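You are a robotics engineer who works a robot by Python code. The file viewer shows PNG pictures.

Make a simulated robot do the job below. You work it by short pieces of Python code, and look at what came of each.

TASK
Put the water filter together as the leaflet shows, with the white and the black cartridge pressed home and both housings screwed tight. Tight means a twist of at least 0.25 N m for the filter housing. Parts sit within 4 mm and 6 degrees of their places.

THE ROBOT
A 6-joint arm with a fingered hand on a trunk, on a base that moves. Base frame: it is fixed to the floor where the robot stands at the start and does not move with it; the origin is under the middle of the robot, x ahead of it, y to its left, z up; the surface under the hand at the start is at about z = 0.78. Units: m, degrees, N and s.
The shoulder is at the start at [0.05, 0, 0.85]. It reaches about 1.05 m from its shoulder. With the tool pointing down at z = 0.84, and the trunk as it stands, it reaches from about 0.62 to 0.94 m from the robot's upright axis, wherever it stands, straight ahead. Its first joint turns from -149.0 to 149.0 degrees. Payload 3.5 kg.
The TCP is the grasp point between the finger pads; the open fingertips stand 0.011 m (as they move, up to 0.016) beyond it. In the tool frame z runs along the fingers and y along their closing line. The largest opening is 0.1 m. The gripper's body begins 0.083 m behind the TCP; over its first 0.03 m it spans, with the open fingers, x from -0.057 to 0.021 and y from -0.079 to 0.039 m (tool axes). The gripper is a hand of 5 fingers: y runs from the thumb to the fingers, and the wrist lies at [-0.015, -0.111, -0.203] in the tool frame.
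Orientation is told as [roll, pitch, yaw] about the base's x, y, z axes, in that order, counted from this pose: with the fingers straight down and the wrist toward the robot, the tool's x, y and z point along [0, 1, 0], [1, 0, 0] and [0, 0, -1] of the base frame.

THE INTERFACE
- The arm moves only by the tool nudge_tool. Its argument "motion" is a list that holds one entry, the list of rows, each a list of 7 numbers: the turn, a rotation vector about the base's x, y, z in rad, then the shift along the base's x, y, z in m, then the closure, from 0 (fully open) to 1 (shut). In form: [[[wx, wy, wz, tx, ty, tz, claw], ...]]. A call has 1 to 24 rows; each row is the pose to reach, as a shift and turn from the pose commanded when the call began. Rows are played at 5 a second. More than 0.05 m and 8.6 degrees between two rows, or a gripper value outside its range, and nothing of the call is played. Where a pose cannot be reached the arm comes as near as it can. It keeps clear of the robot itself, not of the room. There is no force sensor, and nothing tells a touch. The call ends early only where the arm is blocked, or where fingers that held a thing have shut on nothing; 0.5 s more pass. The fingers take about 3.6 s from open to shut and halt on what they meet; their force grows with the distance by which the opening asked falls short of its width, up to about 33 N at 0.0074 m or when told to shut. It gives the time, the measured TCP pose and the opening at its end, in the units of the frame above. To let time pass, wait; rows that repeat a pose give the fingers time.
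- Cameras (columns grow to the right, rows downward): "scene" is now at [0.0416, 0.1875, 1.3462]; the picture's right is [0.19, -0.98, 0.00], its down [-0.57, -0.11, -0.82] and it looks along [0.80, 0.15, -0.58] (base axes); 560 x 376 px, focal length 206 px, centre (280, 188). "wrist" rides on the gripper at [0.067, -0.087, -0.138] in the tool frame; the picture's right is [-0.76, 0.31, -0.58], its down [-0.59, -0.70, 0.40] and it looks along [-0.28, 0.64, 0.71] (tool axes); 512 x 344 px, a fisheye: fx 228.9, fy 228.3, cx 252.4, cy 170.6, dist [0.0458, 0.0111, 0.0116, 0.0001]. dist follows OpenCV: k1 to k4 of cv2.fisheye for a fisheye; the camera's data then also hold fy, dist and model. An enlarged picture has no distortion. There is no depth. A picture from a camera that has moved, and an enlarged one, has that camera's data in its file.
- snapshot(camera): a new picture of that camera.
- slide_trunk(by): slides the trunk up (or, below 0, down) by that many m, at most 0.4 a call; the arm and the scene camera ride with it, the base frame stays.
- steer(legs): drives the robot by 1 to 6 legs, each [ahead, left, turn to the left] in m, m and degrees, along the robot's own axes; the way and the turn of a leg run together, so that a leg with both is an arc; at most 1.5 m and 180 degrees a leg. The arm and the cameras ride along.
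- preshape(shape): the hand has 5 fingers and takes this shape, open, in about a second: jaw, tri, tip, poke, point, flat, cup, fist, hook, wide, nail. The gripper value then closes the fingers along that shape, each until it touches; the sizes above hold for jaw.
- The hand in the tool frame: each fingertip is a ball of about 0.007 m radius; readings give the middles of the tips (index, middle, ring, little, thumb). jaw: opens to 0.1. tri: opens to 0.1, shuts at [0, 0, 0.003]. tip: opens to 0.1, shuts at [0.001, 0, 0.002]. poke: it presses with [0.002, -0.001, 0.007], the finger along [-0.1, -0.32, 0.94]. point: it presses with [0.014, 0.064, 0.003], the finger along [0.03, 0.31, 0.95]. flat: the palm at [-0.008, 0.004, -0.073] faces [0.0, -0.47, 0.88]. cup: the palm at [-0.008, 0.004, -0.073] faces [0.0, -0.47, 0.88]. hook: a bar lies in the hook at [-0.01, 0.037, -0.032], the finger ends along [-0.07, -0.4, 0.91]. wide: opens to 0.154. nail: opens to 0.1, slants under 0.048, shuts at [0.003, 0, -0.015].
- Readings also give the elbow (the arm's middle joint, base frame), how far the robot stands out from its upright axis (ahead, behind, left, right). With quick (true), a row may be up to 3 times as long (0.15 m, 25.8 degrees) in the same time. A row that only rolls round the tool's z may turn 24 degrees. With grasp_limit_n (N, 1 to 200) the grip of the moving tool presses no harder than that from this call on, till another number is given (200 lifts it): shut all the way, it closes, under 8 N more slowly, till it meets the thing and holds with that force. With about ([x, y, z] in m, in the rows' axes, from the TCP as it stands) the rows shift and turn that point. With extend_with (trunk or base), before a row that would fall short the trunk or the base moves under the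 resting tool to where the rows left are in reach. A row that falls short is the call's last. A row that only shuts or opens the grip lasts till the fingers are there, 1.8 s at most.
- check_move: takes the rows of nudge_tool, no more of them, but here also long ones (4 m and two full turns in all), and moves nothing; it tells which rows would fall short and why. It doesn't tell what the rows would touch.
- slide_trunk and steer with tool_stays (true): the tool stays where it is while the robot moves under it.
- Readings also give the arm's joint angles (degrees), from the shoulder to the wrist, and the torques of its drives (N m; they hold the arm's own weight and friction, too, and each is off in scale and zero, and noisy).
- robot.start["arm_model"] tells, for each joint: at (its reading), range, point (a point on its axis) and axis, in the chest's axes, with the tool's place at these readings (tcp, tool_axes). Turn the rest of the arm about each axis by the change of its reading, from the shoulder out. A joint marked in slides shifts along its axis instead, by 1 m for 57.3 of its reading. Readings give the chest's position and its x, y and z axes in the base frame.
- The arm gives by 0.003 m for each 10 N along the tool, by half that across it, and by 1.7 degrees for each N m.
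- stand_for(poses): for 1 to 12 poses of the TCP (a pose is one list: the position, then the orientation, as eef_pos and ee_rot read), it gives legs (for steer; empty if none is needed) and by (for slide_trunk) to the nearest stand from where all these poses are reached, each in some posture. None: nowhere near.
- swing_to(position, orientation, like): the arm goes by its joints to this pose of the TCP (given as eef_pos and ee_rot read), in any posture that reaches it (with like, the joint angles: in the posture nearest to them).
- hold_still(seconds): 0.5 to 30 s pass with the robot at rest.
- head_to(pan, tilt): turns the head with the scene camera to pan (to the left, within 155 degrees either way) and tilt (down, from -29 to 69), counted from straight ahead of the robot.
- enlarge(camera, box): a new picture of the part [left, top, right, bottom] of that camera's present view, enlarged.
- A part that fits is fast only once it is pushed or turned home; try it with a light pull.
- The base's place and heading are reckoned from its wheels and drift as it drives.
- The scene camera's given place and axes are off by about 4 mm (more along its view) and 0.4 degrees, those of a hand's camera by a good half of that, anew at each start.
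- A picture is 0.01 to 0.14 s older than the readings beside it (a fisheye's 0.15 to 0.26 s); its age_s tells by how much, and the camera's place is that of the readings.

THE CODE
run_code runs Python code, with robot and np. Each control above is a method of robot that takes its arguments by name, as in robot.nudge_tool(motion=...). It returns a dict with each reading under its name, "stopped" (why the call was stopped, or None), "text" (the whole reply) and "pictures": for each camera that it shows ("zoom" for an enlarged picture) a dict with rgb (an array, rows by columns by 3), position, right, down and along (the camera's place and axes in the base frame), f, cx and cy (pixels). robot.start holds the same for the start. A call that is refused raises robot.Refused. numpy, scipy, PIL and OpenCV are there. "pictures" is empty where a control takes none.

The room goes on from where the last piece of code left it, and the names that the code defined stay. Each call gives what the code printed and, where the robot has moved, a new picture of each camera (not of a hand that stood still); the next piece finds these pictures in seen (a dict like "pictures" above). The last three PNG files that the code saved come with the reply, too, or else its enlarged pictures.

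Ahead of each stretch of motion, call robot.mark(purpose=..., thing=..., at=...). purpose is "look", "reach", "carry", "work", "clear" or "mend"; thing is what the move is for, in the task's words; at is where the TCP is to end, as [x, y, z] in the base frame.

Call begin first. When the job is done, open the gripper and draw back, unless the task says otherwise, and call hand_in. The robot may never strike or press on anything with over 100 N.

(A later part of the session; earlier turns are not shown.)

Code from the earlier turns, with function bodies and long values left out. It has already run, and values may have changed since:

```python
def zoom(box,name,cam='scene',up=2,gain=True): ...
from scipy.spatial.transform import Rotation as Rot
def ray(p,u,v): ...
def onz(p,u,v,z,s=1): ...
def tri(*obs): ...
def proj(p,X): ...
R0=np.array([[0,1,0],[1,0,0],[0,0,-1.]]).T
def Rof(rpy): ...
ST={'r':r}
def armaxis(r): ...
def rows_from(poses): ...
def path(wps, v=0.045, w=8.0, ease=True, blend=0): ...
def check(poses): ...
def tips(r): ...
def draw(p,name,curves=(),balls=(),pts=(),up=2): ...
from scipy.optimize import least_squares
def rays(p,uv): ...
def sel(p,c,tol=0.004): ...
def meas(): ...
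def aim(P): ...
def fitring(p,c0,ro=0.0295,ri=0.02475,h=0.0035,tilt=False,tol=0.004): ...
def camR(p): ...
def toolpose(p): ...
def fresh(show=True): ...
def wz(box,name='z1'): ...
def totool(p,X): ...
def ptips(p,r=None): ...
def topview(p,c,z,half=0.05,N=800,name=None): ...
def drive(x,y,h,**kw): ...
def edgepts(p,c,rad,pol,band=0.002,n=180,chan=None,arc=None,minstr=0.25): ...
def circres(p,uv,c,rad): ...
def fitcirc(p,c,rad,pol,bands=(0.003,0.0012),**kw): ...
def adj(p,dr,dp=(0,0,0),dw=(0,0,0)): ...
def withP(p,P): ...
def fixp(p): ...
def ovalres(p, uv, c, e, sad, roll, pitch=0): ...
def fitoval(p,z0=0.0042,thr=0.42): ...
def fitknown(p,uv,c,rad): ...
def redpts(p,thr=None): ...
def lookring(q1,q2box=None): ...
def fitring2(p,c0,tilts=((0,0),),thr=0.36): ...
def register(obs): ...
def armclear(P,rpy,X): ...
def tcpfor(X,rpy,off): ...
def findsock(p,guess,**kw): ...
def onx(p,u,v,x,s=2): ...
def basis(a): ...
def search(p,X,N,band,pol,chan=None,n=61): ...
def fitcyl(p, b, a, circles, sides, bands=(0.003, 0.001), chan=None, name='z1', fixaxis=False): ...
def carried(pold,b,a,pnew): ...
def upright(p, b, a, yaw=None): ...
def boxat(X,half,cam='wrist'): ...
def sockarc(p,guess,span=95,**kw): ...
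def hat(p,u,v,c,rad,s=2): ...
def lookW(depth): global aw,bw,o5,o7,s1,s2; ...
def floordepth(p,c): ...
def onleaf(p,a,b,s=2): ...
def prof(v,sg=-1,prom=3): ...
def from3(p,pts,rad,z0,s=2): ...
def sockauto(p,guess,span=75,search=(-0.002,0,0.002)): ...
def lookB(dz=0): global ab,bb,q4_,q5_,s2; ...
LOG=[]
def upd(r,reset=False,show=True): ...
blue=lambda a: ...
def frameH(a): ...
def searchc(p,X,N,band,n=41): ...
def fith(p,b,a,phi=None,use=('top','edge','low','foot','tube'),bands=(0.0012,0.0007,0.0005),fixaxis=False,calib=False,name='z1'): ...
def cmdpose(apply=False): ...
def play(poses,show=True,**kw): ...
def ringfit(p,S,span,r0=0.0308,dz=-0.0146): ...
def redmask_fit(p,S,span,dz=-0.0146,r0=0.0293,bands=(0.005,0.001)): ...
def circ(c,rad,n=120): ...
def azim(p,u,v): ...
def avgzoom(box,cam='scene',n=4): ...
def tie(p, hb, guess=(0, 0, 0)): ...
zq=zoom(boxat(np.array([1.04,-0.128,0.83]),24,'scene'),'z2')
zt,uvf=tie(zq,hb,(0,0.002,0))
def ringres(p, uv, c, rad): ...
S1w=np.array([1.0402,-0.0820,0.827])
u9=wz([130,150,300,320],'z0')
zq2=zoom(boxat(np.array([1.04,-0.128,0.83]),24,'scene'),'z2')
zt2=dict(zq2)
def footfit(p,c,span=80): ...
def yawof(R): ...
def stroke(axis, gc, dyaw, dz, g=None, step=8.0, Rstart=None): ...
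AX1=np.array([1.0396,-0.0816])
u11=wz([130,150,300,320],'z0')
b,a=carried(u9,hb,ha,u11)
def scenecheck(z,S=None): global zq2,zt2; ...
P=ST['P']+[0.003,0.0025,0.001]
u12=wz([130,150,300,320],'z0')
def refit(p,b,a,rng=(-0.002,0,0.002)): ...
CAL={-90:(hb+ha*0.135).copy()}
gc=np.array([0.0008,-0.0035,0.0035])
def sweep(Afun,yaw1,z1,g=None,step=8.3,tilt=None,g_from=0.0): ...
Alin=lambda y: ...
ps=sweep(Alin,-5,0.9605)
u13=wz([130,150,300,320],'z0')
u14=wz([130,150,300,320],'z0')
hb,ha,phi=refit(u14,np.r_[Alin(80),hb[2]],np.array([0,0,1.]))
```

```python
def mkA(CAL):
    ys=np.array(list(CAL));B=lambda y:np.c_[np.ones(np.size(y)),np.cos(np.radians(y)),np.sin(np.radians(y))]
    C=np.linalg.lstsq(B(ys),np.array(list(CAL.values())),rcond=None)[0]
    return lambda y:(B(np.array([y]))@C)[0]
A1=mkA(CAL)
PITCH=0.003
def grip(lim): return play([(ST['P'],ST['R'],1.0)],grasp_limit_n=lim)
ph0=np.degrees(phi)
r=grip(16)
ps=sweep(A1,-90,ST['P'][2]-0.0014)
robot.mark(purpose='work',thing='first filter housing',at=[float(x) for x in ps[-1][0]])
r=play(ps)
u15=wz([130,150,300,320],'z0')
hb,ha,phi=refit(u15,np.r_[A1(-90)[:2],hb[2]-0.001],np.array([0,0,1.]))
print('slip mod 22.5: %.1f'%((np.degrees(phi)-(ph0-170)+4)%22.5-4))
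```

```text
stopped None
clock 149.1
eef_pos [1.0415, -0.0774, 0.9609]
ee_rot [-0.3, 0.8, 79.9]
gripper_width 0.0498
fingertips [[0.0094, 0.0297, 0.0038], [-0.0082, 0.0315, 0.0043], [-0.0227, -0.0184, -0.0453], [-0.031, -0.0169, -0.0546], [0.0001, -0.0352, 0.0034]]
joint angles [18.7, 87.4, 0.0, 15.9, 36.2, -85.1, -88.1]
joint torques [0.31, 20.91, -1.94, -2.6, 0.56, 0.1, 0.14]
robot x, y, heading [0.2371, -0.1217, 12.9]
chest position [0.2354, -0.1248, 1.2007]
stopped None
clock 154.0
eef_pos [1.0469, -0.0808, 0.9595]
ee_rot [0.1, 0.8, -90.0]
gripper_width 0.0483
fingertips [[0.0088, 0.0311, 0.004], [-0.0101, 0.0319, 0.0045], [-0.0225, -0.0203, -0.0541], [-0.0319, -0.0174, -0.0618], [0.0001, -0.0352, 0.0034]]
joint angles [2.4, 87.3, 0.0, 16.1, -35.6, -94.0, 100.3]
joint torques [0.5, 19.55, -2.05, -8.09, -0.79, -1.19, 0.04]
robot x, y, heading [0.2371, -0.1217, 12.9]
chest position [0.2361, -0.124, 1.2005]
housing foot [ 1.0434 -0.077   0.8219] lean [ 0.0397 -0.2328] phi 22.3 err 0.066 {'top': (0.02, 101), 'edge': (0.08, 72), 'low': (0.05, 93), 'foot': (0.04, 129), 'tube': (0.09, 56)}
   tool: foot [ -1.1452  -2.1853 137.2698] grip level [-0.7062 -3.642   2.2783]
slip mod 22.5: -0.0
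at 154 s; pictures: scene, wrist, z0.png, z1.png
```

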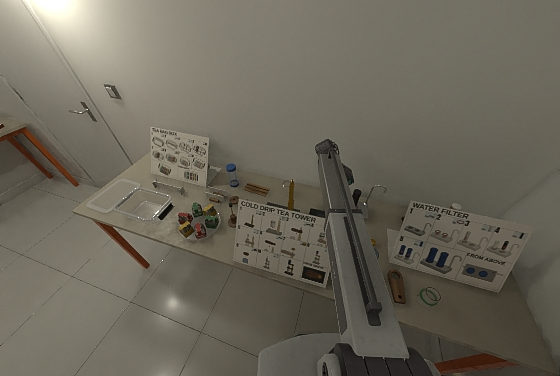

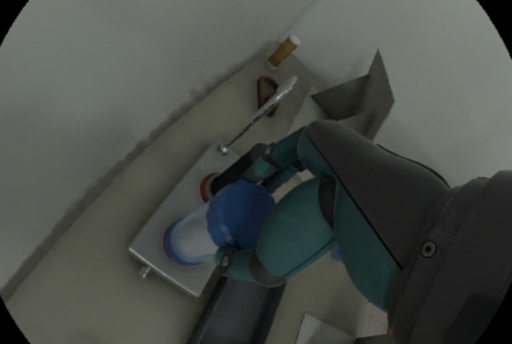

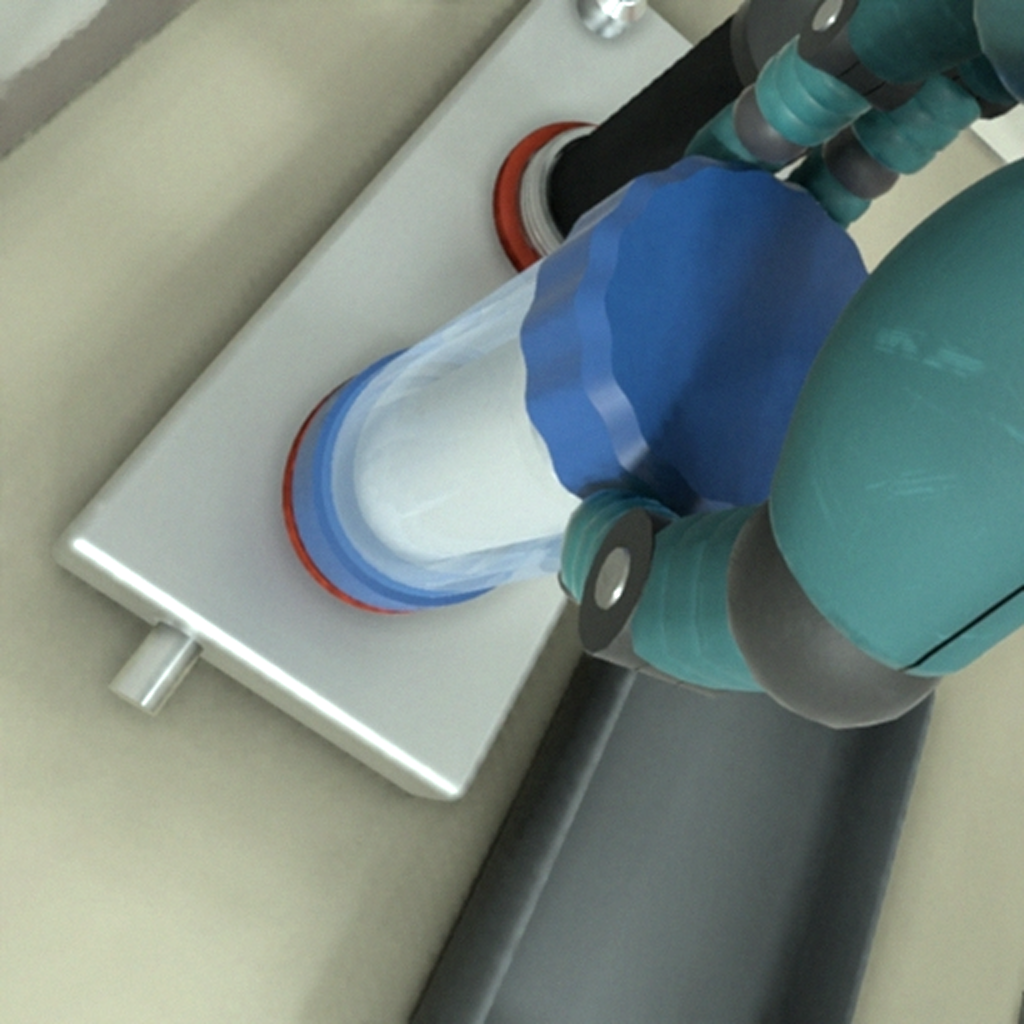

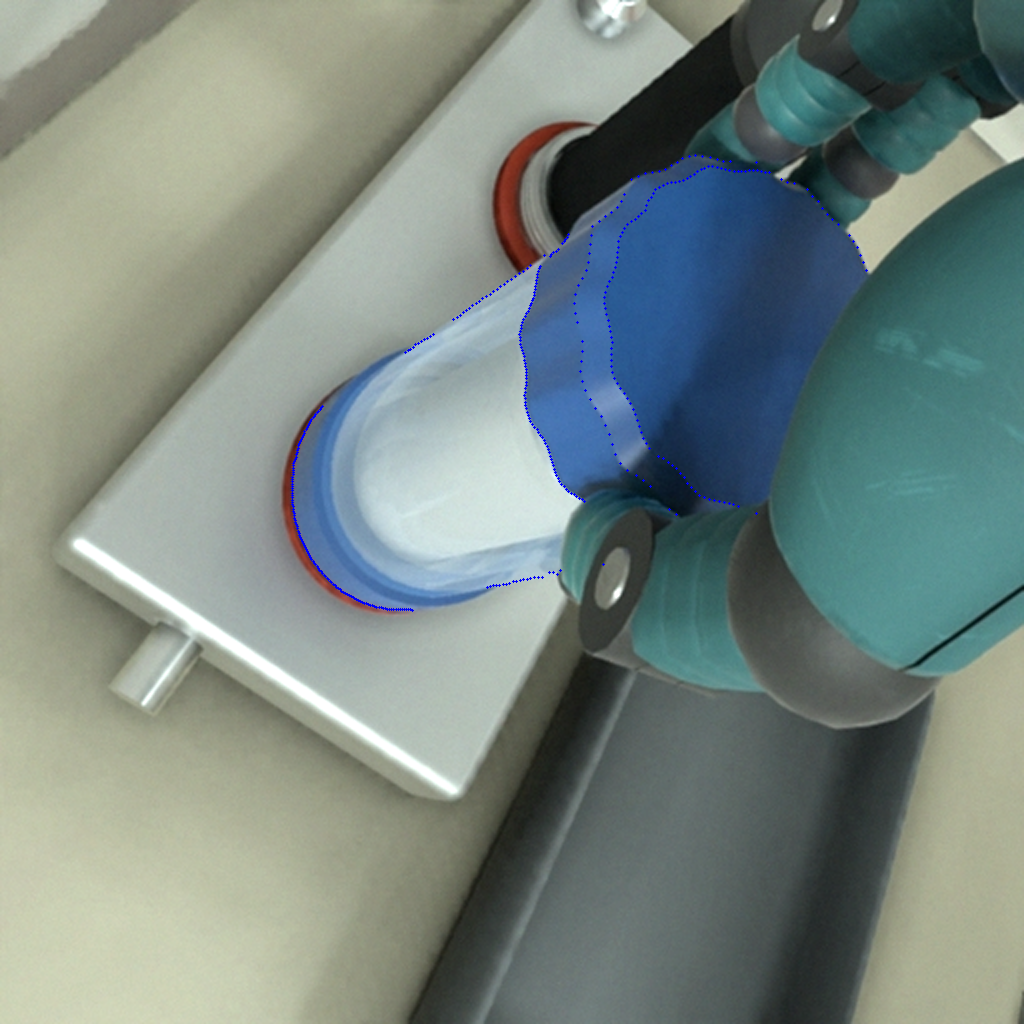

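```python
import io,contextlib
def brief(r): print('t',r['clock'],r['eef_pos'],r['ee_rot'],'w',r['gripper_width'],'tq',r['joint torques'],'tips x',[r['fingertips'][i][0] for i in (0,1,4)])
def look(Afun,name='z0'):
    global hb,ha,phi,ul
    ul=wz([130,150,300,320],name)
    hb,ha,phi=refit(ul,np.r_[Afun(yawof(ST['R']))[:2],hb[2]-0.0005],np.array([0,0,1.]),rng=(-0.0015,0,0.0015));return np.degrees(phi)
def windback(Afun,y1,lim,zt):
    ps=[(ST['P'],ST['R'],0.29)]
    g0=ST['g'];ST['g']=0.29;ps+=sweep(Afun,y1,zt,g=0.33,g_from=0.8);ST['g']=g0
    ps.append((ps[-1][0],ps[-1][1],1.0))
    r=play(ps,show=False,grasp_limit_n=lim);brief(r);return r
for i in range(2):
    robot.mark(purpose='work',thing='first filter housing',at=[float(x) for x in ST['P']-[0,0,0.0014]])
    windback(A1,80,16,hb[2]+0.1368)
    ph0=look(A1);scenecheck(hb[2])
    r=play(sweep(A1,-90,ST['P'][2]-0.0014),show=False);brief(r)
    slip=(look(A1)-(ph0-170)+4)%22.5-4;print('slip mod 22.5: %.1f'%slip)
    if abs(slip)>1.2 or abs(r['joint torques'][6]-0.06)>0.15: break
```

```text
t 161.6 [1.0434, -0.0763, 0.9591] [-0.1, 1.2, 79.9] w 0.0489 tq [0.15, 21.12, -1.81, -2.38, 0.67, 0.26, 0.12] tips x [0.0088, -0.0087, 0.0]
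housing foot [ 1.0411 -0.0831  0.8224] lean [0.1896 0.0529] phi 22.2 err 0.065 {'top': (0.05, 100), 'edge': (0.06, 71), 'low': (0.04, 98), 'foot': (0.03, 131), 'tube': (0.11, 61)}
   tool: foot [  0.5872  -2.3504 136.3176] grip level [-0.1034 -4.7608  1.3409]
foot [ 1.0406 -0.0817  0.8224] 0.09332340085842737
circle [ 1.0402 -0.0825  0.8124] r 0.02974 res 0.067 n 180
circle [ 1.0331 -0.176   0.8124] r 0.02995 res 0.111 n 175
t 166.4 [1.0461, -0.0807, 0.9568] [0.2, 0.9, -90.1] w 0.048 tq [-0.87, 20.04, -1.91, -7.13, -0.17, -1.0, 0.06] tips x [0.0093, -0.0082, 0.0003]
housing foot [ 1.0452 -0.0775  0.8208] lean [-0.2925 -0.0232] phi 10.4 err 0.071 {'top': (0.03, 102), 'edge': (0.09, 64), 'low': (0.04, 97), 'foot': (0.05, 126), 'tube': (0.09, 54)}
   tool: foot [  0.2957  -1.5526 136.5389] grip level [ 0.2386 -3.6758  1.5556]
slip mod 22.5: 0.8
t 174.2 [1.0419, -0.0778, 0.9578] [-0.1, 1.0, 80.0] w 0.0495 tq [1.14, 22.05, -1.97, -0.34, 0.63, 0.52, -0.02] tips x [0.0093, -0.0086, -0.0001]
housing foot [ 1.0417 -0.083   0.8201] lean [0.1454 0.1873] phi 10.1 err 0.076 {'top': (0.06, 99), 'edge': (0.08, 78), 'low': (0.05, 99), 'foot': (0.03, 130), 'tube': (0.18, 61)}
   tool: foot [ -0.2822  -2.0543 137.5733] grip level [-0.4883 -4.2468  2.5912]
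foot [ 1.0415 -0.0818  0.8201] 0.09701372390239285
circle [ 1.0402 -0.0825  0.8124] r 0.02971 res 0.076 n 180
circle [ 1.033  -0.176   0.8124] r 0.02979 res 0.094 n 171
t 179.1 [1.0464, -0.0812, 0.9568] [-0.1, 0.8, -90.1] w 0.0489 tq [-0.26, 18.12, -1.91, -5.18, -0.15, -0.73, 0.0] tips x [0.0092, -0.0074, 0.0013]
housing foot [ 1.0442 -0.0773  0.8187] lean [-0.0285 -0.0231] phi 20.1 err 0.071 {'top': (0.03, 99), 'edge': (0.06, 66), 'low': (0.06, 97), 'foot': (0.04, 122), 'tube': (0.08, 57)}
   tool: foot [  0.3128  -2.0579 137.5277] grip level [-0.0867 -3.8907  2.5407]
slip mod 22.5: -0.0
at 179 s; pictures: scene, wrist, z2.png, z0.png, z1.png
```

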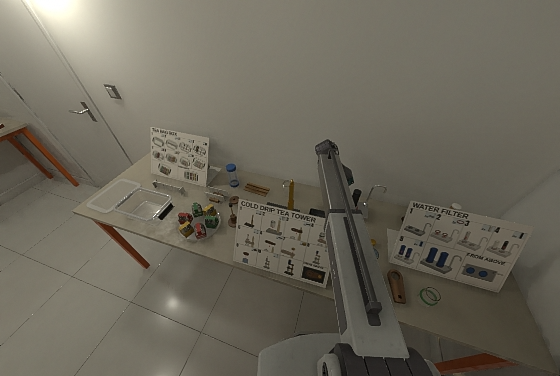

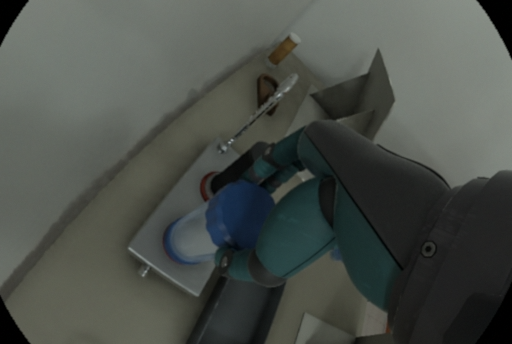

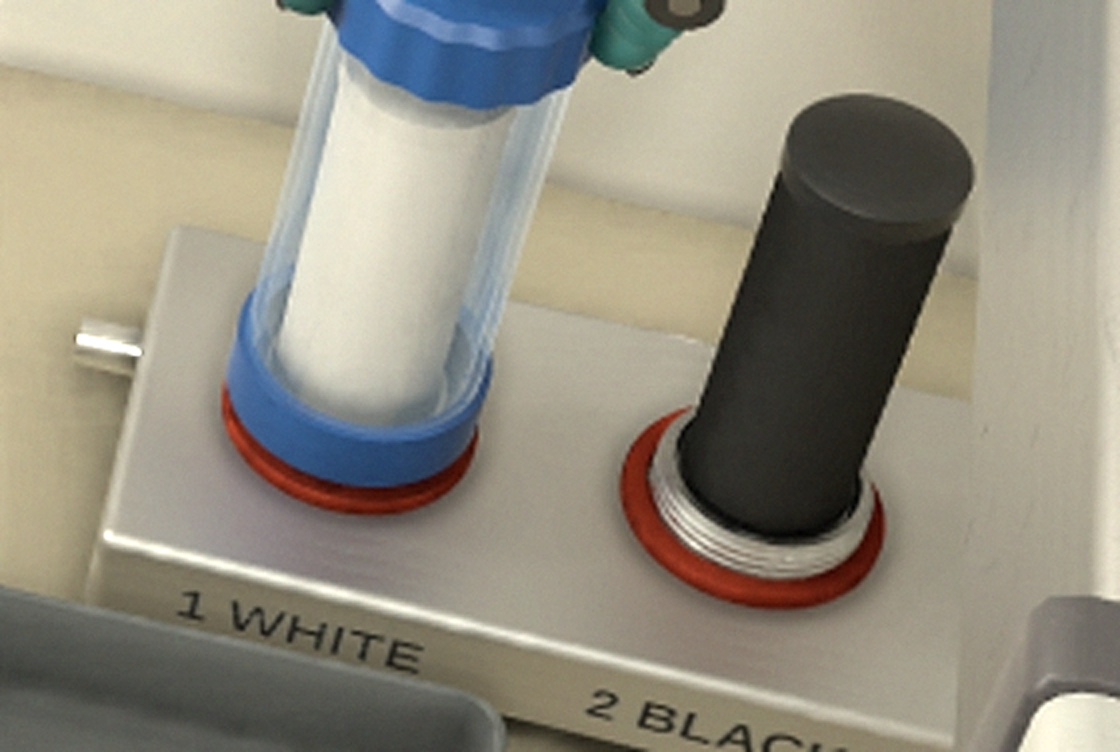

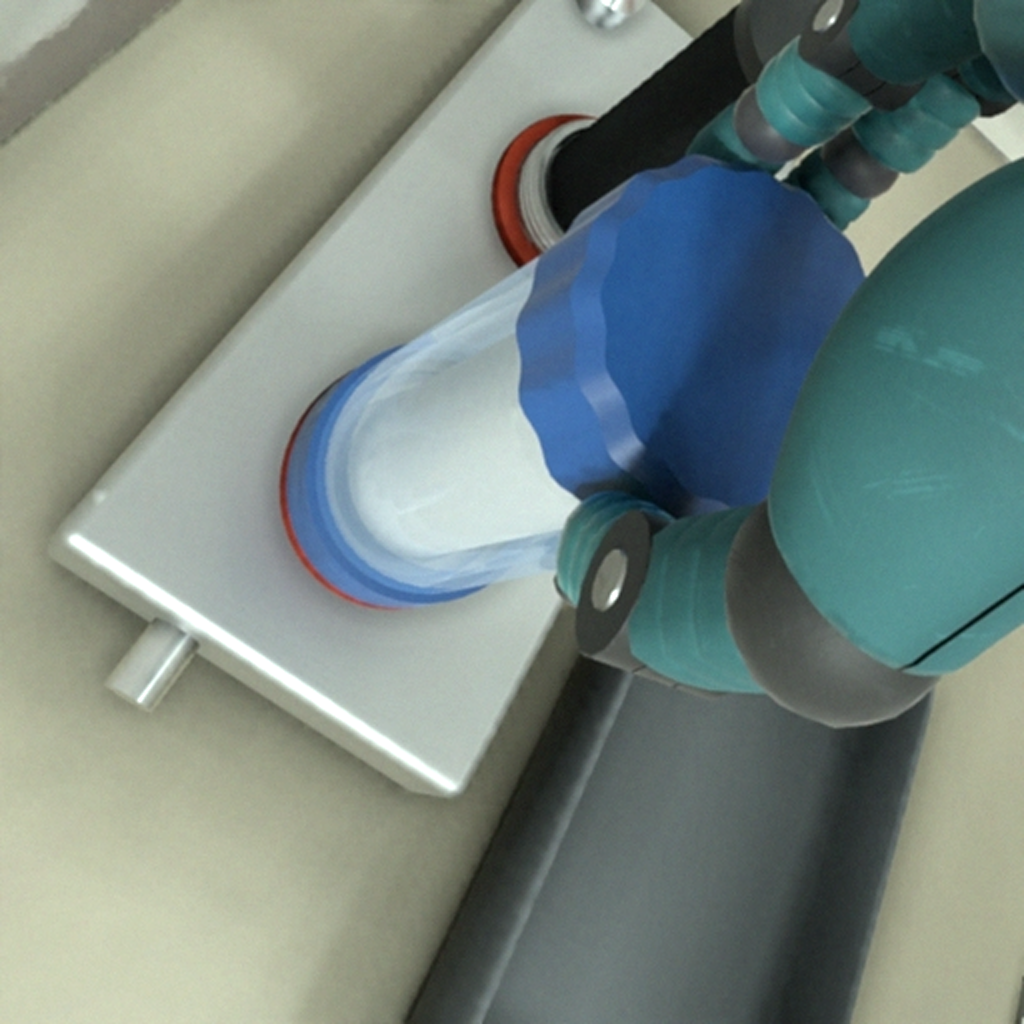

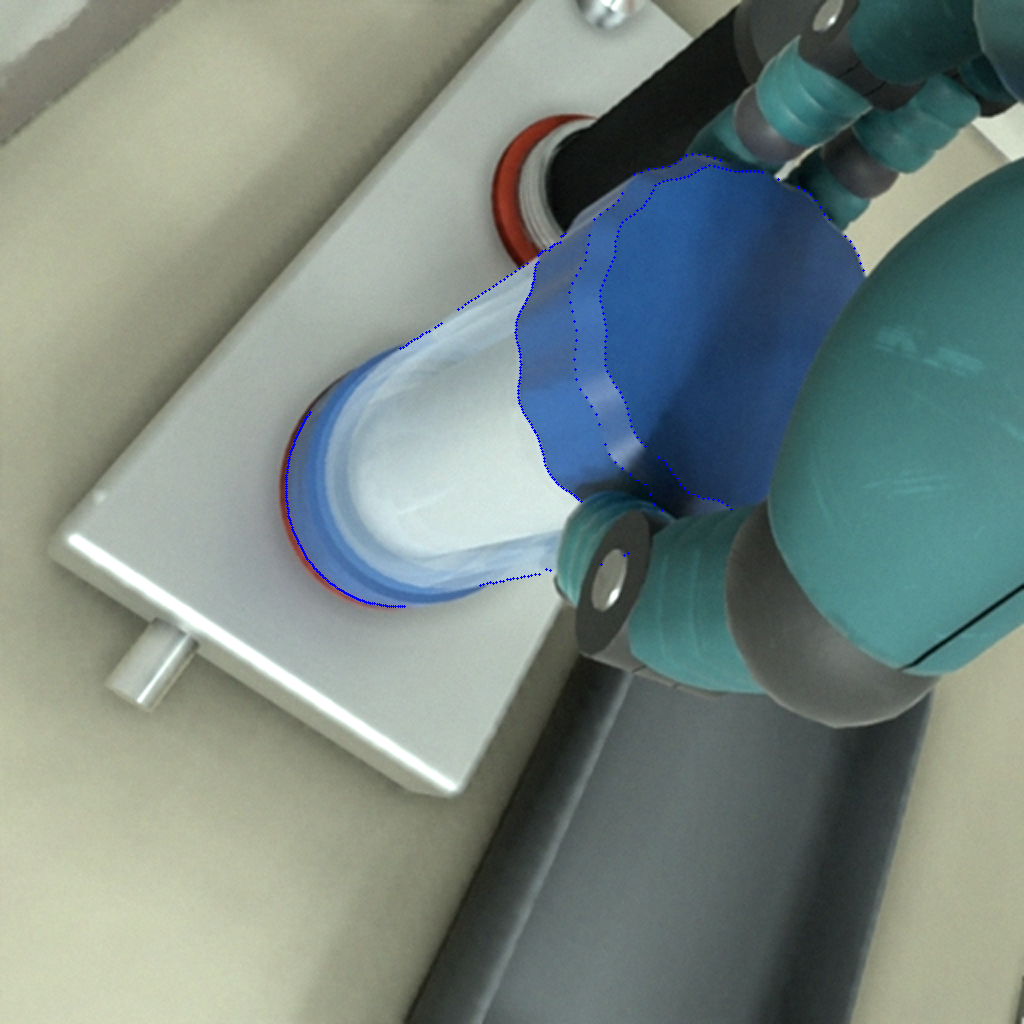

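```python
AM=robot.start['arm_model']
def jac(r):
    q=np.array(r['joint angles'])-AM['at'];pts=np.array(AM['point']+[AM['tcp']]);ax=np.array(AM['axis'])
    for i in range(7):
        if i==2: continue
        if AM['slides'][i]: pts[i+1:]+=ax[i]*q[i]/57.3
        else:
            Q=Rot.from_rotvec(ax[i]*np.radians(q[i]));pts[i+1:]=pts[i]+Q.apply(pts[i+1:]-pts[i])
            if i<6: ax[i+1:]=Q.apply(ax[i+1:])
    C=np.array(r['chest axes']);c=pts[7]+C@Rof(r['ee_rot']).apply(R0@gc)
    J=np.array([np.r_[ax[i]@C,0,0,0] if AM['slides'][i] else np.r_[np.cross(ax[i],c-pts[i])@C,ax[i]@C] for i in (0,1,3,4,5,6)]);return J
def tq(n=6): return np.mean([robot.snapshot(camera='wrist')['joint torques'] for _ in range(n)],0)
FREE={-90:[-0.25,20.85,-2.4,-0.62,0.05,0.11],-5:[-0.3,18.75,-2.3,0.04,0.92,0.14],80:[-0.35,20.75,-2.3,0.78,0.2,0.16]}
def wrench(r,t=None):
    t=np.array(r['joint torques'] if t is None else t)[[0,1,3,4,5,6]]-mkA({k:np.array(v) for k,v in FREE.items()})(r['ee_rot'][2]+13-r['robot x, y, heading'][2])
    J=jac(r);sg=np.array([0.4,0.6,1.0,0.08,0.1,0.04]);pr=np.array([20,20,20,0.25,0.07,5])
    w=np.linalg.lstsq(np.r_[J/sg[:,None],np.diag(1/pr)],np.r_[t/sg,np.zeros(6)],rcond=None)[0];print('  hand exerts F',w[:3].round(1),'M',w[3:].round(2));return w
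print([robot.snapshot(camera='wrist').get('joint torques') for _ in range(3)])
wrench(r)
for i in range(2):
    robot.mark(purpose='work',thing='first filter housing',at=[float(x) for x in ST['P']-[0,0,0.0014]])
    r=windback(A1,80,16,hb[2]+0.1368);wrench(r)
    ph0=look(A1);scenecheck(hb[2])
    r=play(sweep(A1,-90,ST['P'][2]-0.0014),show=False);brief(r);w=wrench(r)
    slip=(look(A1)-(ph0-170)+4)%22.5-4;print('slip mod 22.5: %.1f'%slip)
    if abs(slip)>1.5 or abs(w[5])>0.15: break
```

```text
[None, None, None]
  hand exerts F [-3.3 -0.  -2.6] M [ 0.04  0.01 -0.06]
t 186.6 [1.0421, -0.0786, 0.9548] [0.1, 1.0, 80.2] w 0.0499 tq [0.21, 21.49, -1.85, -1.77, 0.69, 0.18, 0.13] tips x [0.0095, -0.0087, -0.0007]
  hand exerts F [ 0.1 -0.8  0.9] M [-0.01  0.01  0.03]
housing foot [ 1.0417 -0.0822  0.8193] lean [0.1641 0.028 ] phi 20.1 err 0.064 {'top': (0.04, 104), 'edge': (0.06, 71), 'low': (0.04, 97), 'foot': (0.03, 129), 'tube': (0.13, 61)}
   tool: foot [ -0.3677  -1.5873 136.1979] grip level [-0.4561 -3.8188  1.2163]
foot [ 1.0409 -0.0816  0.8193] 0.09145209282066316
circle [ 1.0402 -0.0825  0.8124] r 0.02974 res 0.060 n 180
circle [ 1.033  -0.1759  0.8124] r 0.02986 res 0.093 n 174
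t 191.4 [1.0454, -0.08, 0.9547] [-0.1, 0.9, -90.2] w 0.0485 tq [1.72, 19.35, -1.77, -9.93, -0.74, -1.25, 0.03] tips x [0.0089, -0.0081, 0.001]
  hand exerts F [-5.5 -2.7 -0.2] M [ 0.16 -0.04 -0.09]
housing foot [ 1.0441 -0.0781  0.8177] lean [0.111  0.0987] phi 7.4 err 0.071 {'top': (0.03, 104), 'edge': (0.09, 64), 'low': (0.04, 95), 'foot': (0.06, 114), 'tube': (0.09, 53)}
   tool: foot [ -0.2641  -1.0557 136.4241] grip level [ 0.1543 -3.3385  1.444 ]
slip mod 22.5: -0.2
t 199.1 [1.0441, -0.0771, 0.955] [0.0, 0.9, 79.8] w 0.0485 tq [0.1, 20.37, -1.79, -3.19, 0.58, -0.04, 0.17] tips x [0.0086, -0.0099, 0.0003]
  hand exerts F [-1.1 -0.7 -0.2] M [-0.01  0.    0.02]
housing foot [ 1.0403 -0.083   0.8171] lean [0.1853 0.1549] phi 6.8 err 0.067 {'top': (0.04, 102), 'edge': (0.09, 77), 'low': (0.04, 100), 'foot': (0.02, 128), 'tube': (0.12, 63)}
   tool: foot [  0.7574  -2.8304 137.4584] grip level [ 0.7303 -4.613   2.4702]
foot [ 1.0415 -0.082   0.8171] 0.09996057974272568
circle [ 1.0402 -0.0826  0.8124] r 0.02975 res 0.071 n 180
circle [ 1.0329 -0.176   0.8124] r 0.02984 res 0.065 n 173
t 203.9 [1.046, -0.0811, 0.9535] [0.2, 1.0, -89.8] w 0.0483 tq [-1.66, 18.9, -1.91, -3.41, 0.1, -0.21, 0.1] tips x [0.0071, -0.0092, -0.0009]
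  hand exerts F [-1.4  1.9 -2.2] M [ 0.02 -0.   -0.11]
housing foot [ 1.0453 -0.0771  0.8156] lean [-0.1608 -0.0307] phi 17.1 err 0.070 {'top': (0.03, 99), 'edge': (0.08, 70), 'low': (0.06, 99), 'foot': (0.06, 108), 'tube': (0.07, 58)}
   tool: foot [  0.6175  -1.6446 137.5104] grip level [ 0.7044 -4.0513  2.5319]
slip mod 22.5: 0.4
at 204 s; pictures: scene, wrist, z2.png, z0.png, z1.png
```

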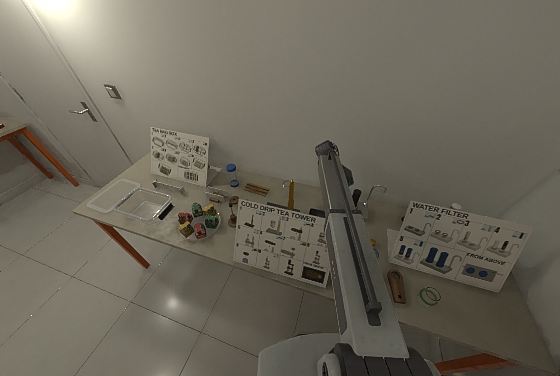

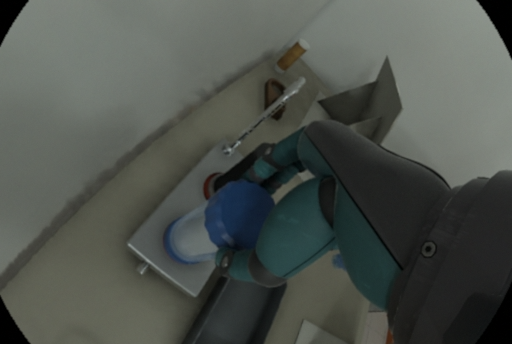

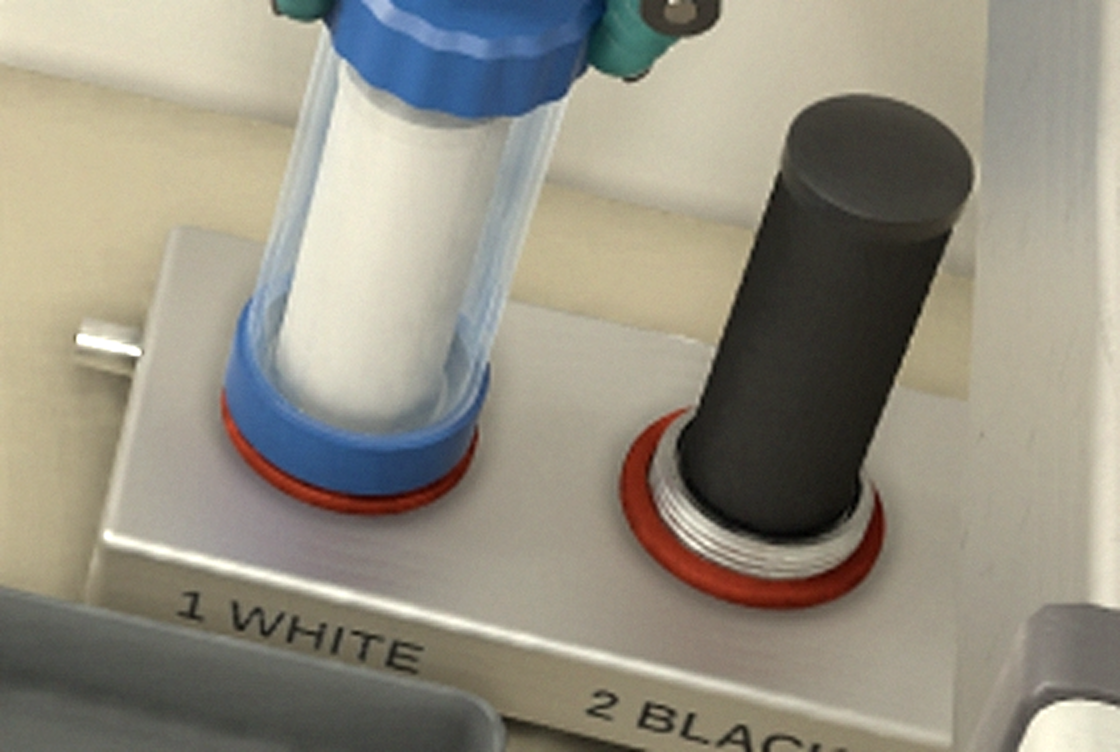

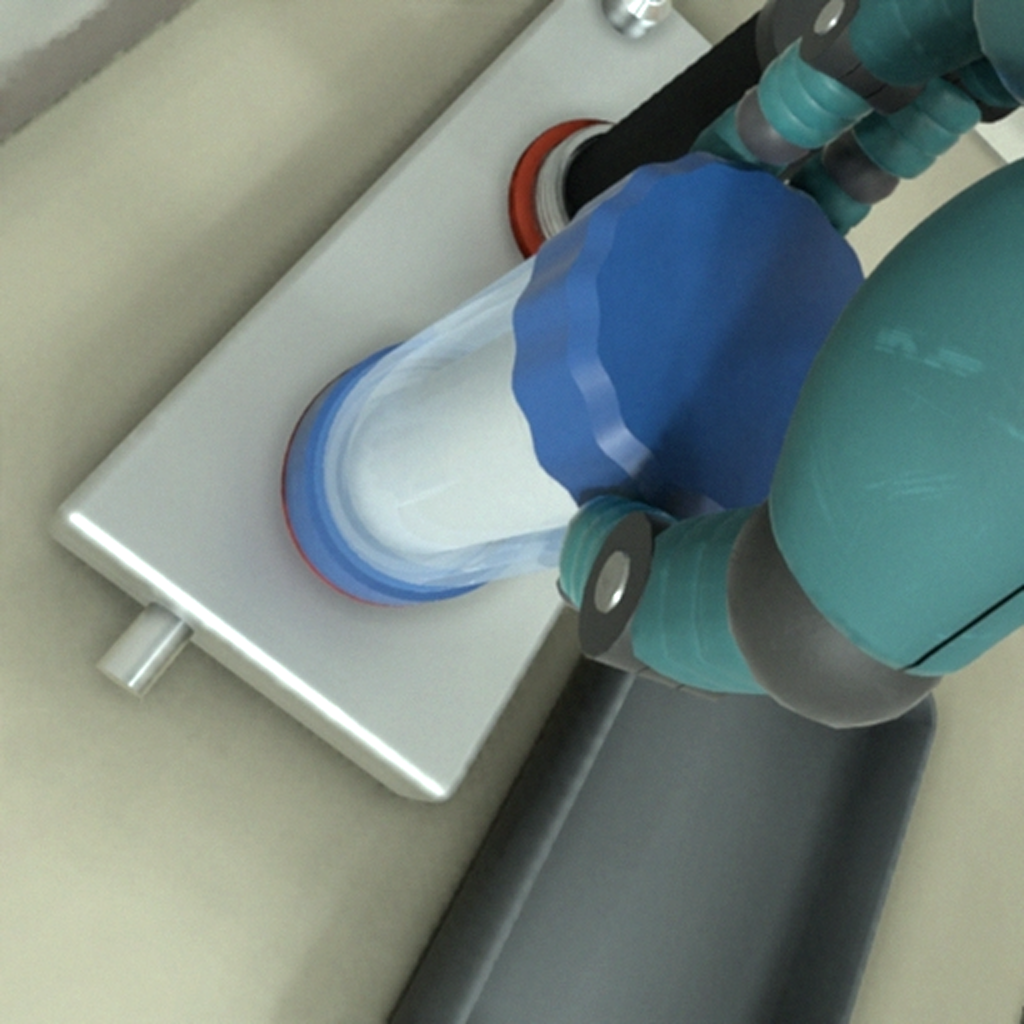

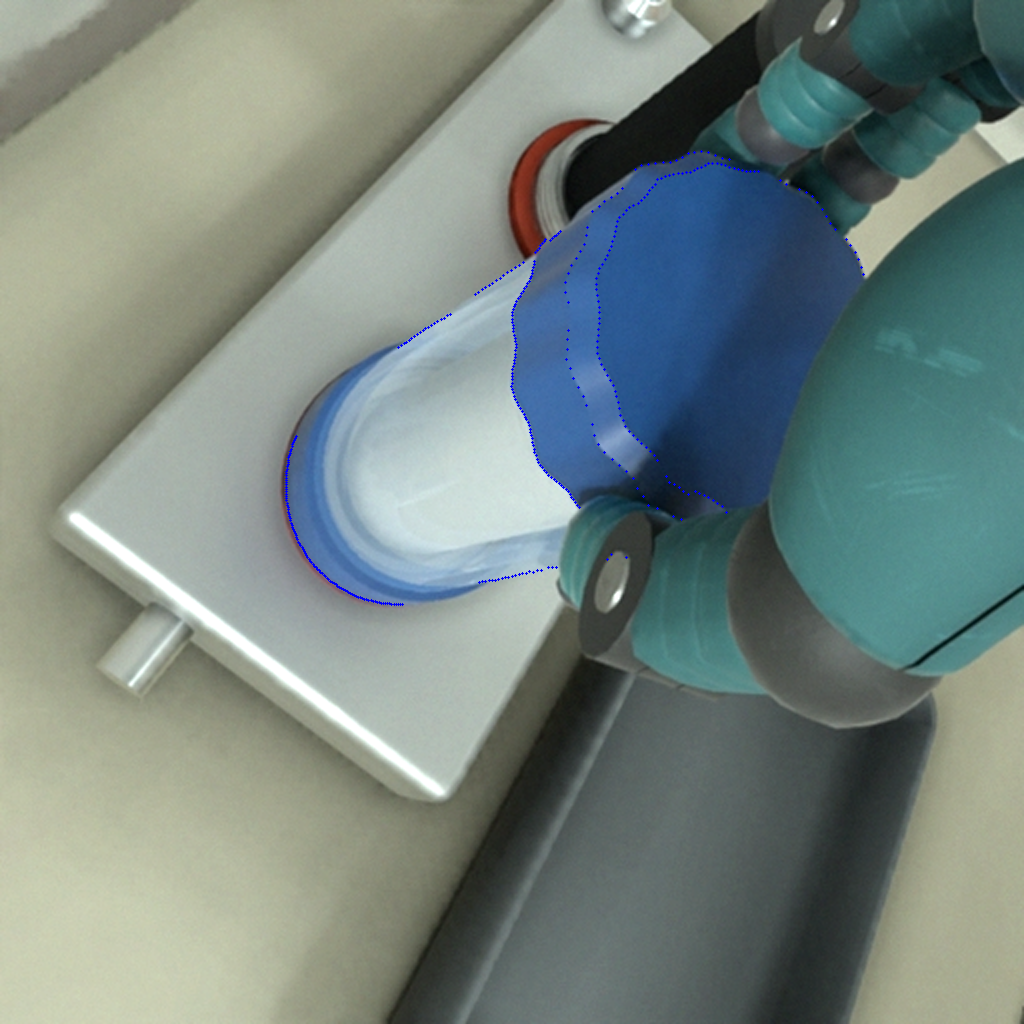

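```python
print(r['text'])
def yawp(p): return Rot.from_matrix(p['Rt']@R0.T).as_euler('xyz',degrees=True)
un=wz([130,150,300,320],'z0')
print(yawp(u15),yawp(ul),yawp(un),ST['R'].as_euler('xyz',degrees=True))
for p,pts in ((u15,[(76,543),(452,793),(930,700),(425,1020)]),(un,[(73,518),(441,794),(935,715),(390,1020)])):
    print([onz(p,u,v,0.8105,2).round(4) for u,v in pts])
for L in LOG[-8:]: print(L['joint angles'])
zs=zoom([300,120,460,260],'z2')
```

```text
clock: 203.9
eef_pos: [1.046, -0.0811, 0.9535]
ee_rot: [0.2, 1.0, -89.8]
gripper_width: 0.0483
shape: tri
fingertips: [[0.0071, 0.0308, 0.0041], [-0.0092, 0.0305, 0.0041], [-0.0229, -0.0195, -0.0555], [-0.0319, -0.0168, -0.0628], [-0.0009, -0.0349, 0.0026]]
joint angles: [2.5, 86.9, 0.0, 16.0, -35.4, -93.4, 100.4]
joint torques: [-1.66, 18.9, -1.91, -3.41, 0.1, -0.21, 0.1]
elbow: [0.9321, 0.0071, 1.1642]
joints allow a turn about the tool's z of: [30.0, -200.0]
trunk travel left (down, up): [-0.695, 0.015]
robot x, y, heading: [0.2371, -0.1217, 12.9]
stands out: [0.904, 0.339, 0.31, 0.31]
chest position: [0.2353, -0.1247, 1.2001]
chest axes: [[0.9742, 0.2258, 0.0004], [-0.2258, 0.9742, -0.0003], [-0.0004, 0.0003, 1.0]]
head pan, tilt: [-0.1, 45.0]
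[  0.1462   0.851  -90.0776] [  0.1979   1.0515 -89.717 ] [  0.1979   1.0515 -89.717 ] [ -0.2449   0.8419 -90.    ]
[array([ 1.0989, -0.0343,  0.8105]), array([ 0.9977, -0.0242,  0.8105]), array([ 0.8655, -0.1003,  0.8105]), array([0.9823, 0.0143, 0.8105])]
[array([ 1.1025, -0.0364,  0.8105]), array([ 1.0021, -0.0223,  0.8105]), array([ 0.868 , -0.0956,  0.8105]), array([0.9917, 0.0164, 0.8105])]
[18.5, 87.2, 0.0, 15.9, 35.9, -84.9, -88.0]
[2.4, 87.1, 0.0, 16.0, -35.5, -93.8, 100.5]
[18.6, 87.2, 0.0, 16.0, 36.0, -85.2, -88.0]
[2.4, 87.1, 0.0, 16.1, -35.5, -94.1, 100.3]
[18.6, 87.0, 0.0, 16.0, 36.0, -85.1, -88.2]
[2.4, 86.9, 0.0, 16.1, -35.4, -93.8, 100.5]
[18.6, 87.0, 0.0, 16.0, 36.1, -84.9, -88.1]
[2.5, 86.9, 0.0, 16.0, -35.4, -93.4, 100.4]
at 204 s; pictures: z0.png, z2.png
```

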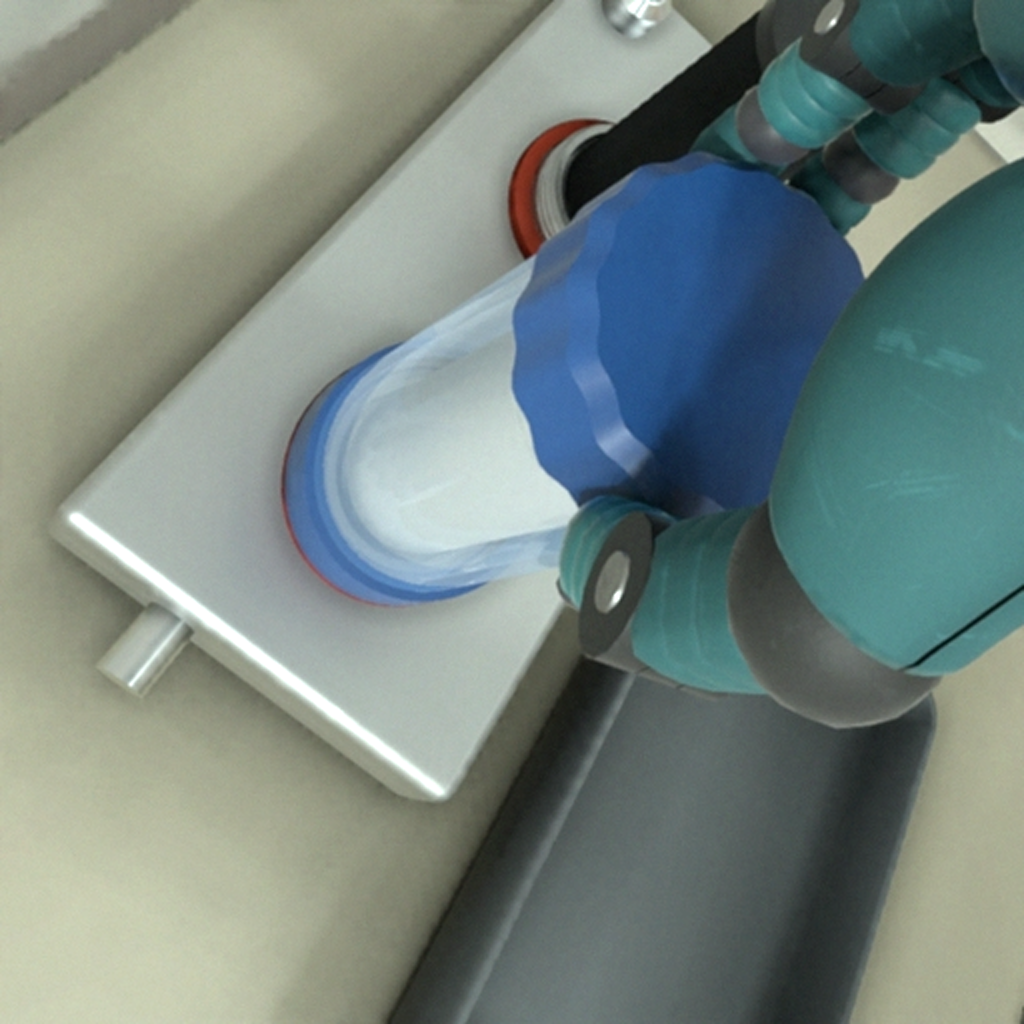

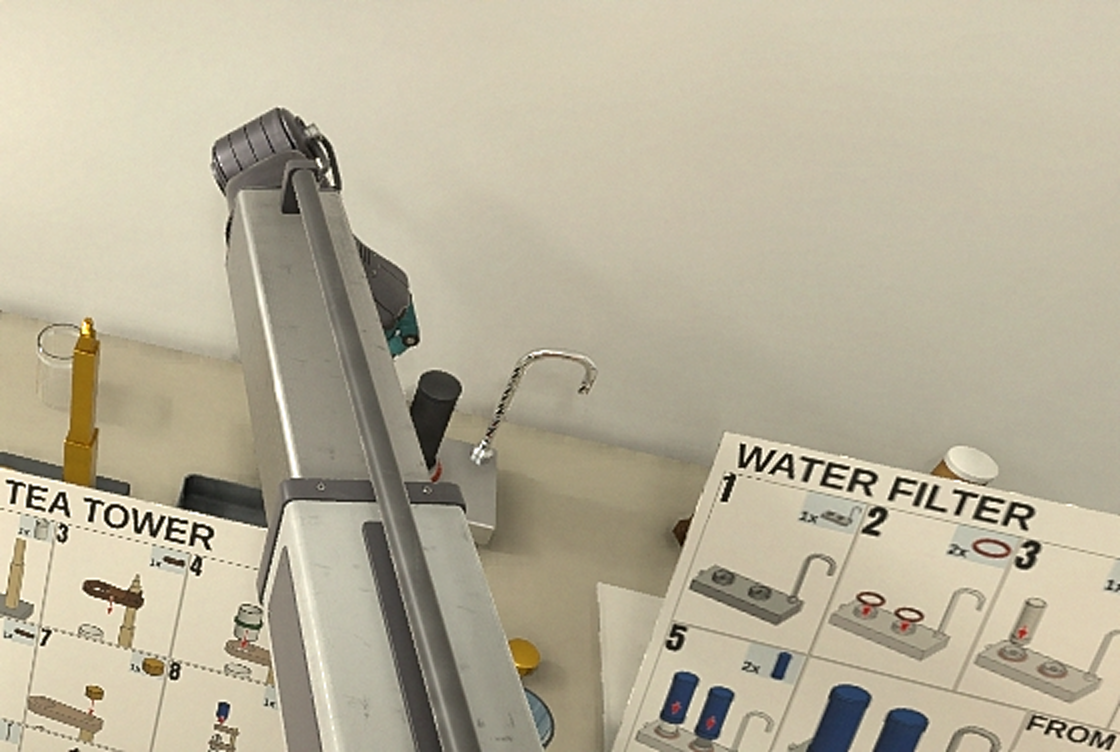

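```python
def wallang(p):
    # direction of the base plate's far long edge and of the tray's edge, from the wrist picture at yaw -90
    out=[]
    for (a,b,z) in (((85,492),(520,40),0.8105),):
        A=onz(p,*a,z,2);B=onz(p,*b,z,2);d=(B-A)/np.linalg.norm(B-A);n=np.cross([0,0,1],d)
        X=A+np.outer(np.linspace(0,1,60),B-A);uv=searchc(p,X,np.tile(n,(60,1)),0.009,n=121)
        W=np.array([onz(p,u,v,z,1) for u,v in uv]);s=least_squares(lambda x:1000*(W[:,0]-x[0]-x[1]*(W[:,1]+0.08)),[1.095,0.08],loss='cauchy',f_scale=0.3,x_scale=0.01);out.append((s.x[0].round(4),np.degrees(np.arctan(s.x[1])).round(2)))
    return out
for nm,p in (('u11',u11),('u12',u12),('u15',u15),('ul',ul),('un',un)): print(nm,wallang(p),yawp(p).round(2),p.get('age_s'))
zq3=zoom(boxat(np.array([1.04,-0.128,0.83]),24,'scene'),'z2')
```

```text
u11 [(np.float64(1.0962), np.float64(6.17))] [  0.19   1.   -89.96] 0.195
u12 [(np.float64(1.0995), np.float64(5.26))] [ -0.04   1.02 -90.1 ] 0.216
u15 [(np.float64(1.098), np.float64(5.56))] [  0.15   0.85 -90.08] 0.203
ul [(np.float64(1.1001), np.float64(8.0))] [  0.2    1.05 -89.72] 0.217
un [(np.float64(1.1001), np.float64(7.99))] [  0.2    1.05 -89.72] 0.217
at 204 s; pictures: z2.png
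```

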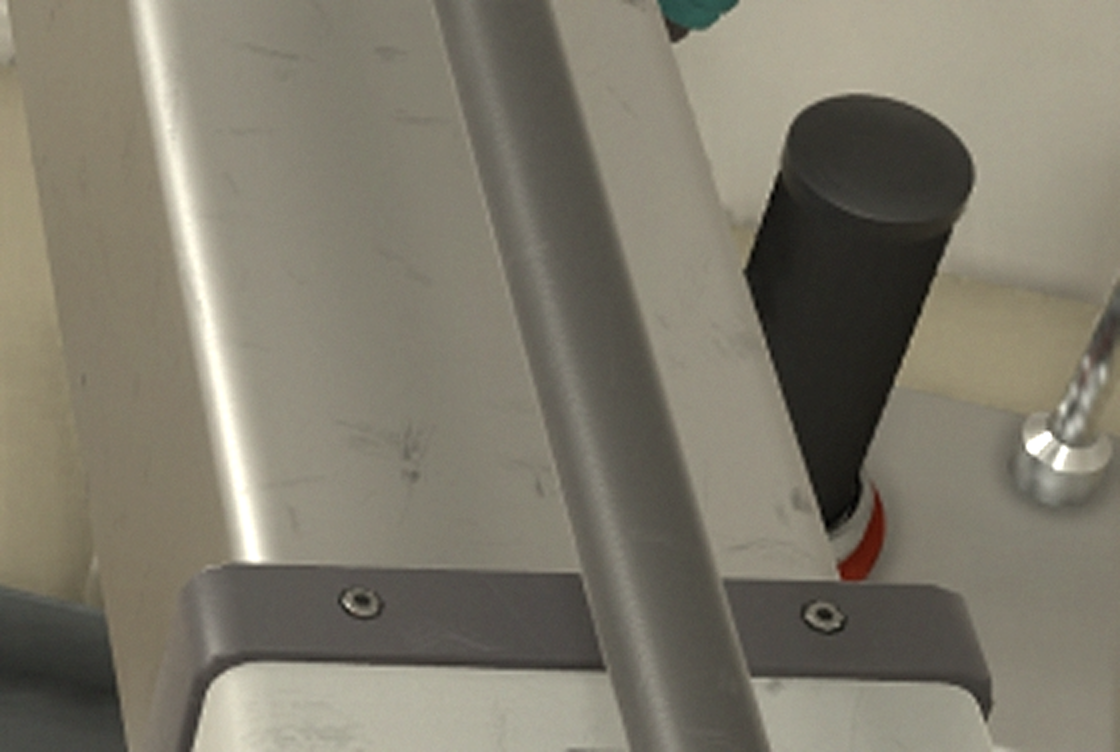

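```python
robot.mark(purpose='work',thing='first filter housing',at=[float(x) for x in ST['P']-[0,0,0.0014]])
r=windback(A1,80,16,hb[2]+0.1368);wrench(r)
ph0=look(A1)-yawp(ul)[2];scenecheck(hb[2])
for y in (45,12,-22,-56,-90):
    r=play(sweep(A1,y,ST['P'][2]-0.0005),show=False);brief(r);w=wrench(r)
    slip=(look(A1)-yawp(ul)[2]-ph0+4)%22.5-4;print('yaw',y,'slip mod 22.5: %.1f'%slip)
    if abs(slip)>2 or abs(w[5])>0.2: break
```

```text
t 211.4 [1.0425, -0.0785, 0.953] [0.0, 0.7, 79.9] w 0.0497 tq [0.15, 21.99, -1.96, -0.33, 0.7, 0.61, 0.08] tips x [0.0093, -0.0092, 0.001]
  hand exerts F [ 1.8 -0.7  0.9] M [-0.08  0.01  0.01]
housing foot [ 1.0414 -0.082   0.8163] lean [0.1695 0.0498] phi 17.0 err 0.067 {'top': (0.04, 99), 'edge': (0.06, 80), 'low': (0.04, 96), 'foot': (0.03, 125), 'tube': (0.11, 62)}
   tool: foot [  0.1776  -2.3978 136.1526] grip level [-0.1412 -3.6902  1.1591]
foot [ 1.0411 -0.0818  0.8163] 0.07851274495087289
circle [ 1.0403 -0.0825  0.8124] r 0.02973 res 0.063 n 180
circle [ 1.033  -0.1759  0.8124] r 0.02980 res 0.072 n 174
t 213.0 [1.0437, -0.0771, 0.9519] [0.0, 0.8, 45.1] w 0.0485 tq [1.16, 21.97, -1.8, -0.97, 0.82, 0.83, 0.11] tips x [0.0093, -0.0095, -0.0005]
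  hand exerts F [ 0.4 -1.9  3.2] M [0.3  0.02 0.17]
housing foot [ 1.041  -0.0809  0.8157] lean [-0.2792 -0.0812] phi 5.8 err 0.058 {'top': (0.02, 99), 'edge': (0.06, 71), 'low': (0.04, 98), 'foot': (0.03, 121), 'tube': (0.1, 61)}
   tool: foot [ -0.7206  -1.8869 136.2589] grip level [-0.5078 -4.1202  1.2775]
yaw 45 slip mod 22.5: 1.2
t 214.4 [1.0454, -0.0777, 0.9518] [-0.3, 1.1, 12.2] w 0.0488 tq [1.45, 19.46, -2.0, -4.71, -0.12, 0.76, 0.07] tips x [0.0093, -0.0095, -0.0005]
  hand exerts F [-1.8 -2.4  1.6] M [ 0.05 -0.01  0.02]
housing foot [ 1.0402 -0.0802  0.8153] lean [-0.0357  0.3719] phi 17.6 err 0.062 {'top': (0.03, 95), 'edge': (0.05, 76), 'low': (0.05, 96), 'foot': (0.04, 123), 'tube': (0.1, 63)}
   tool: foot [ -0.8896  -1.4343 136.2296] grip level [-0.3508 -3.6484  1.2489]
yaw 12 slip mod 22.5: 0.9
t 216.0 [1.0454, -0.076, 0.9524] [0.1, 0.4, -20.7] w 0.0477 tq [4.74, 18.01, -1.93, -5.3, -0.96, 0.04, 0.64] tips x [0.0112, -0.0078, -0.0056]
  hand exerts F [-1.7 -5.5 -0.1] M [ 0.18 -0.02 -0.77]
housing foot [ 1.0411 -0.0794  0.815 ] lean [-0.0695 -0.2787] phi 21.7 err 0.064 {'top': (0.02, 96), 'edge': (0.08, 82), 'low': (0.05, 108), 'foot': (0.06, 135), 'tube': (0.05, 70)}
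   tool: foot [ -1.8829  -1.6137 135.9436] grip level [-2.0987 -2.6492  0.9477]
yaw -22 slip mod 22.5: 15.4
at 216 s; pictures: scene, wrist, z2.png, z0.png, z1.png
```

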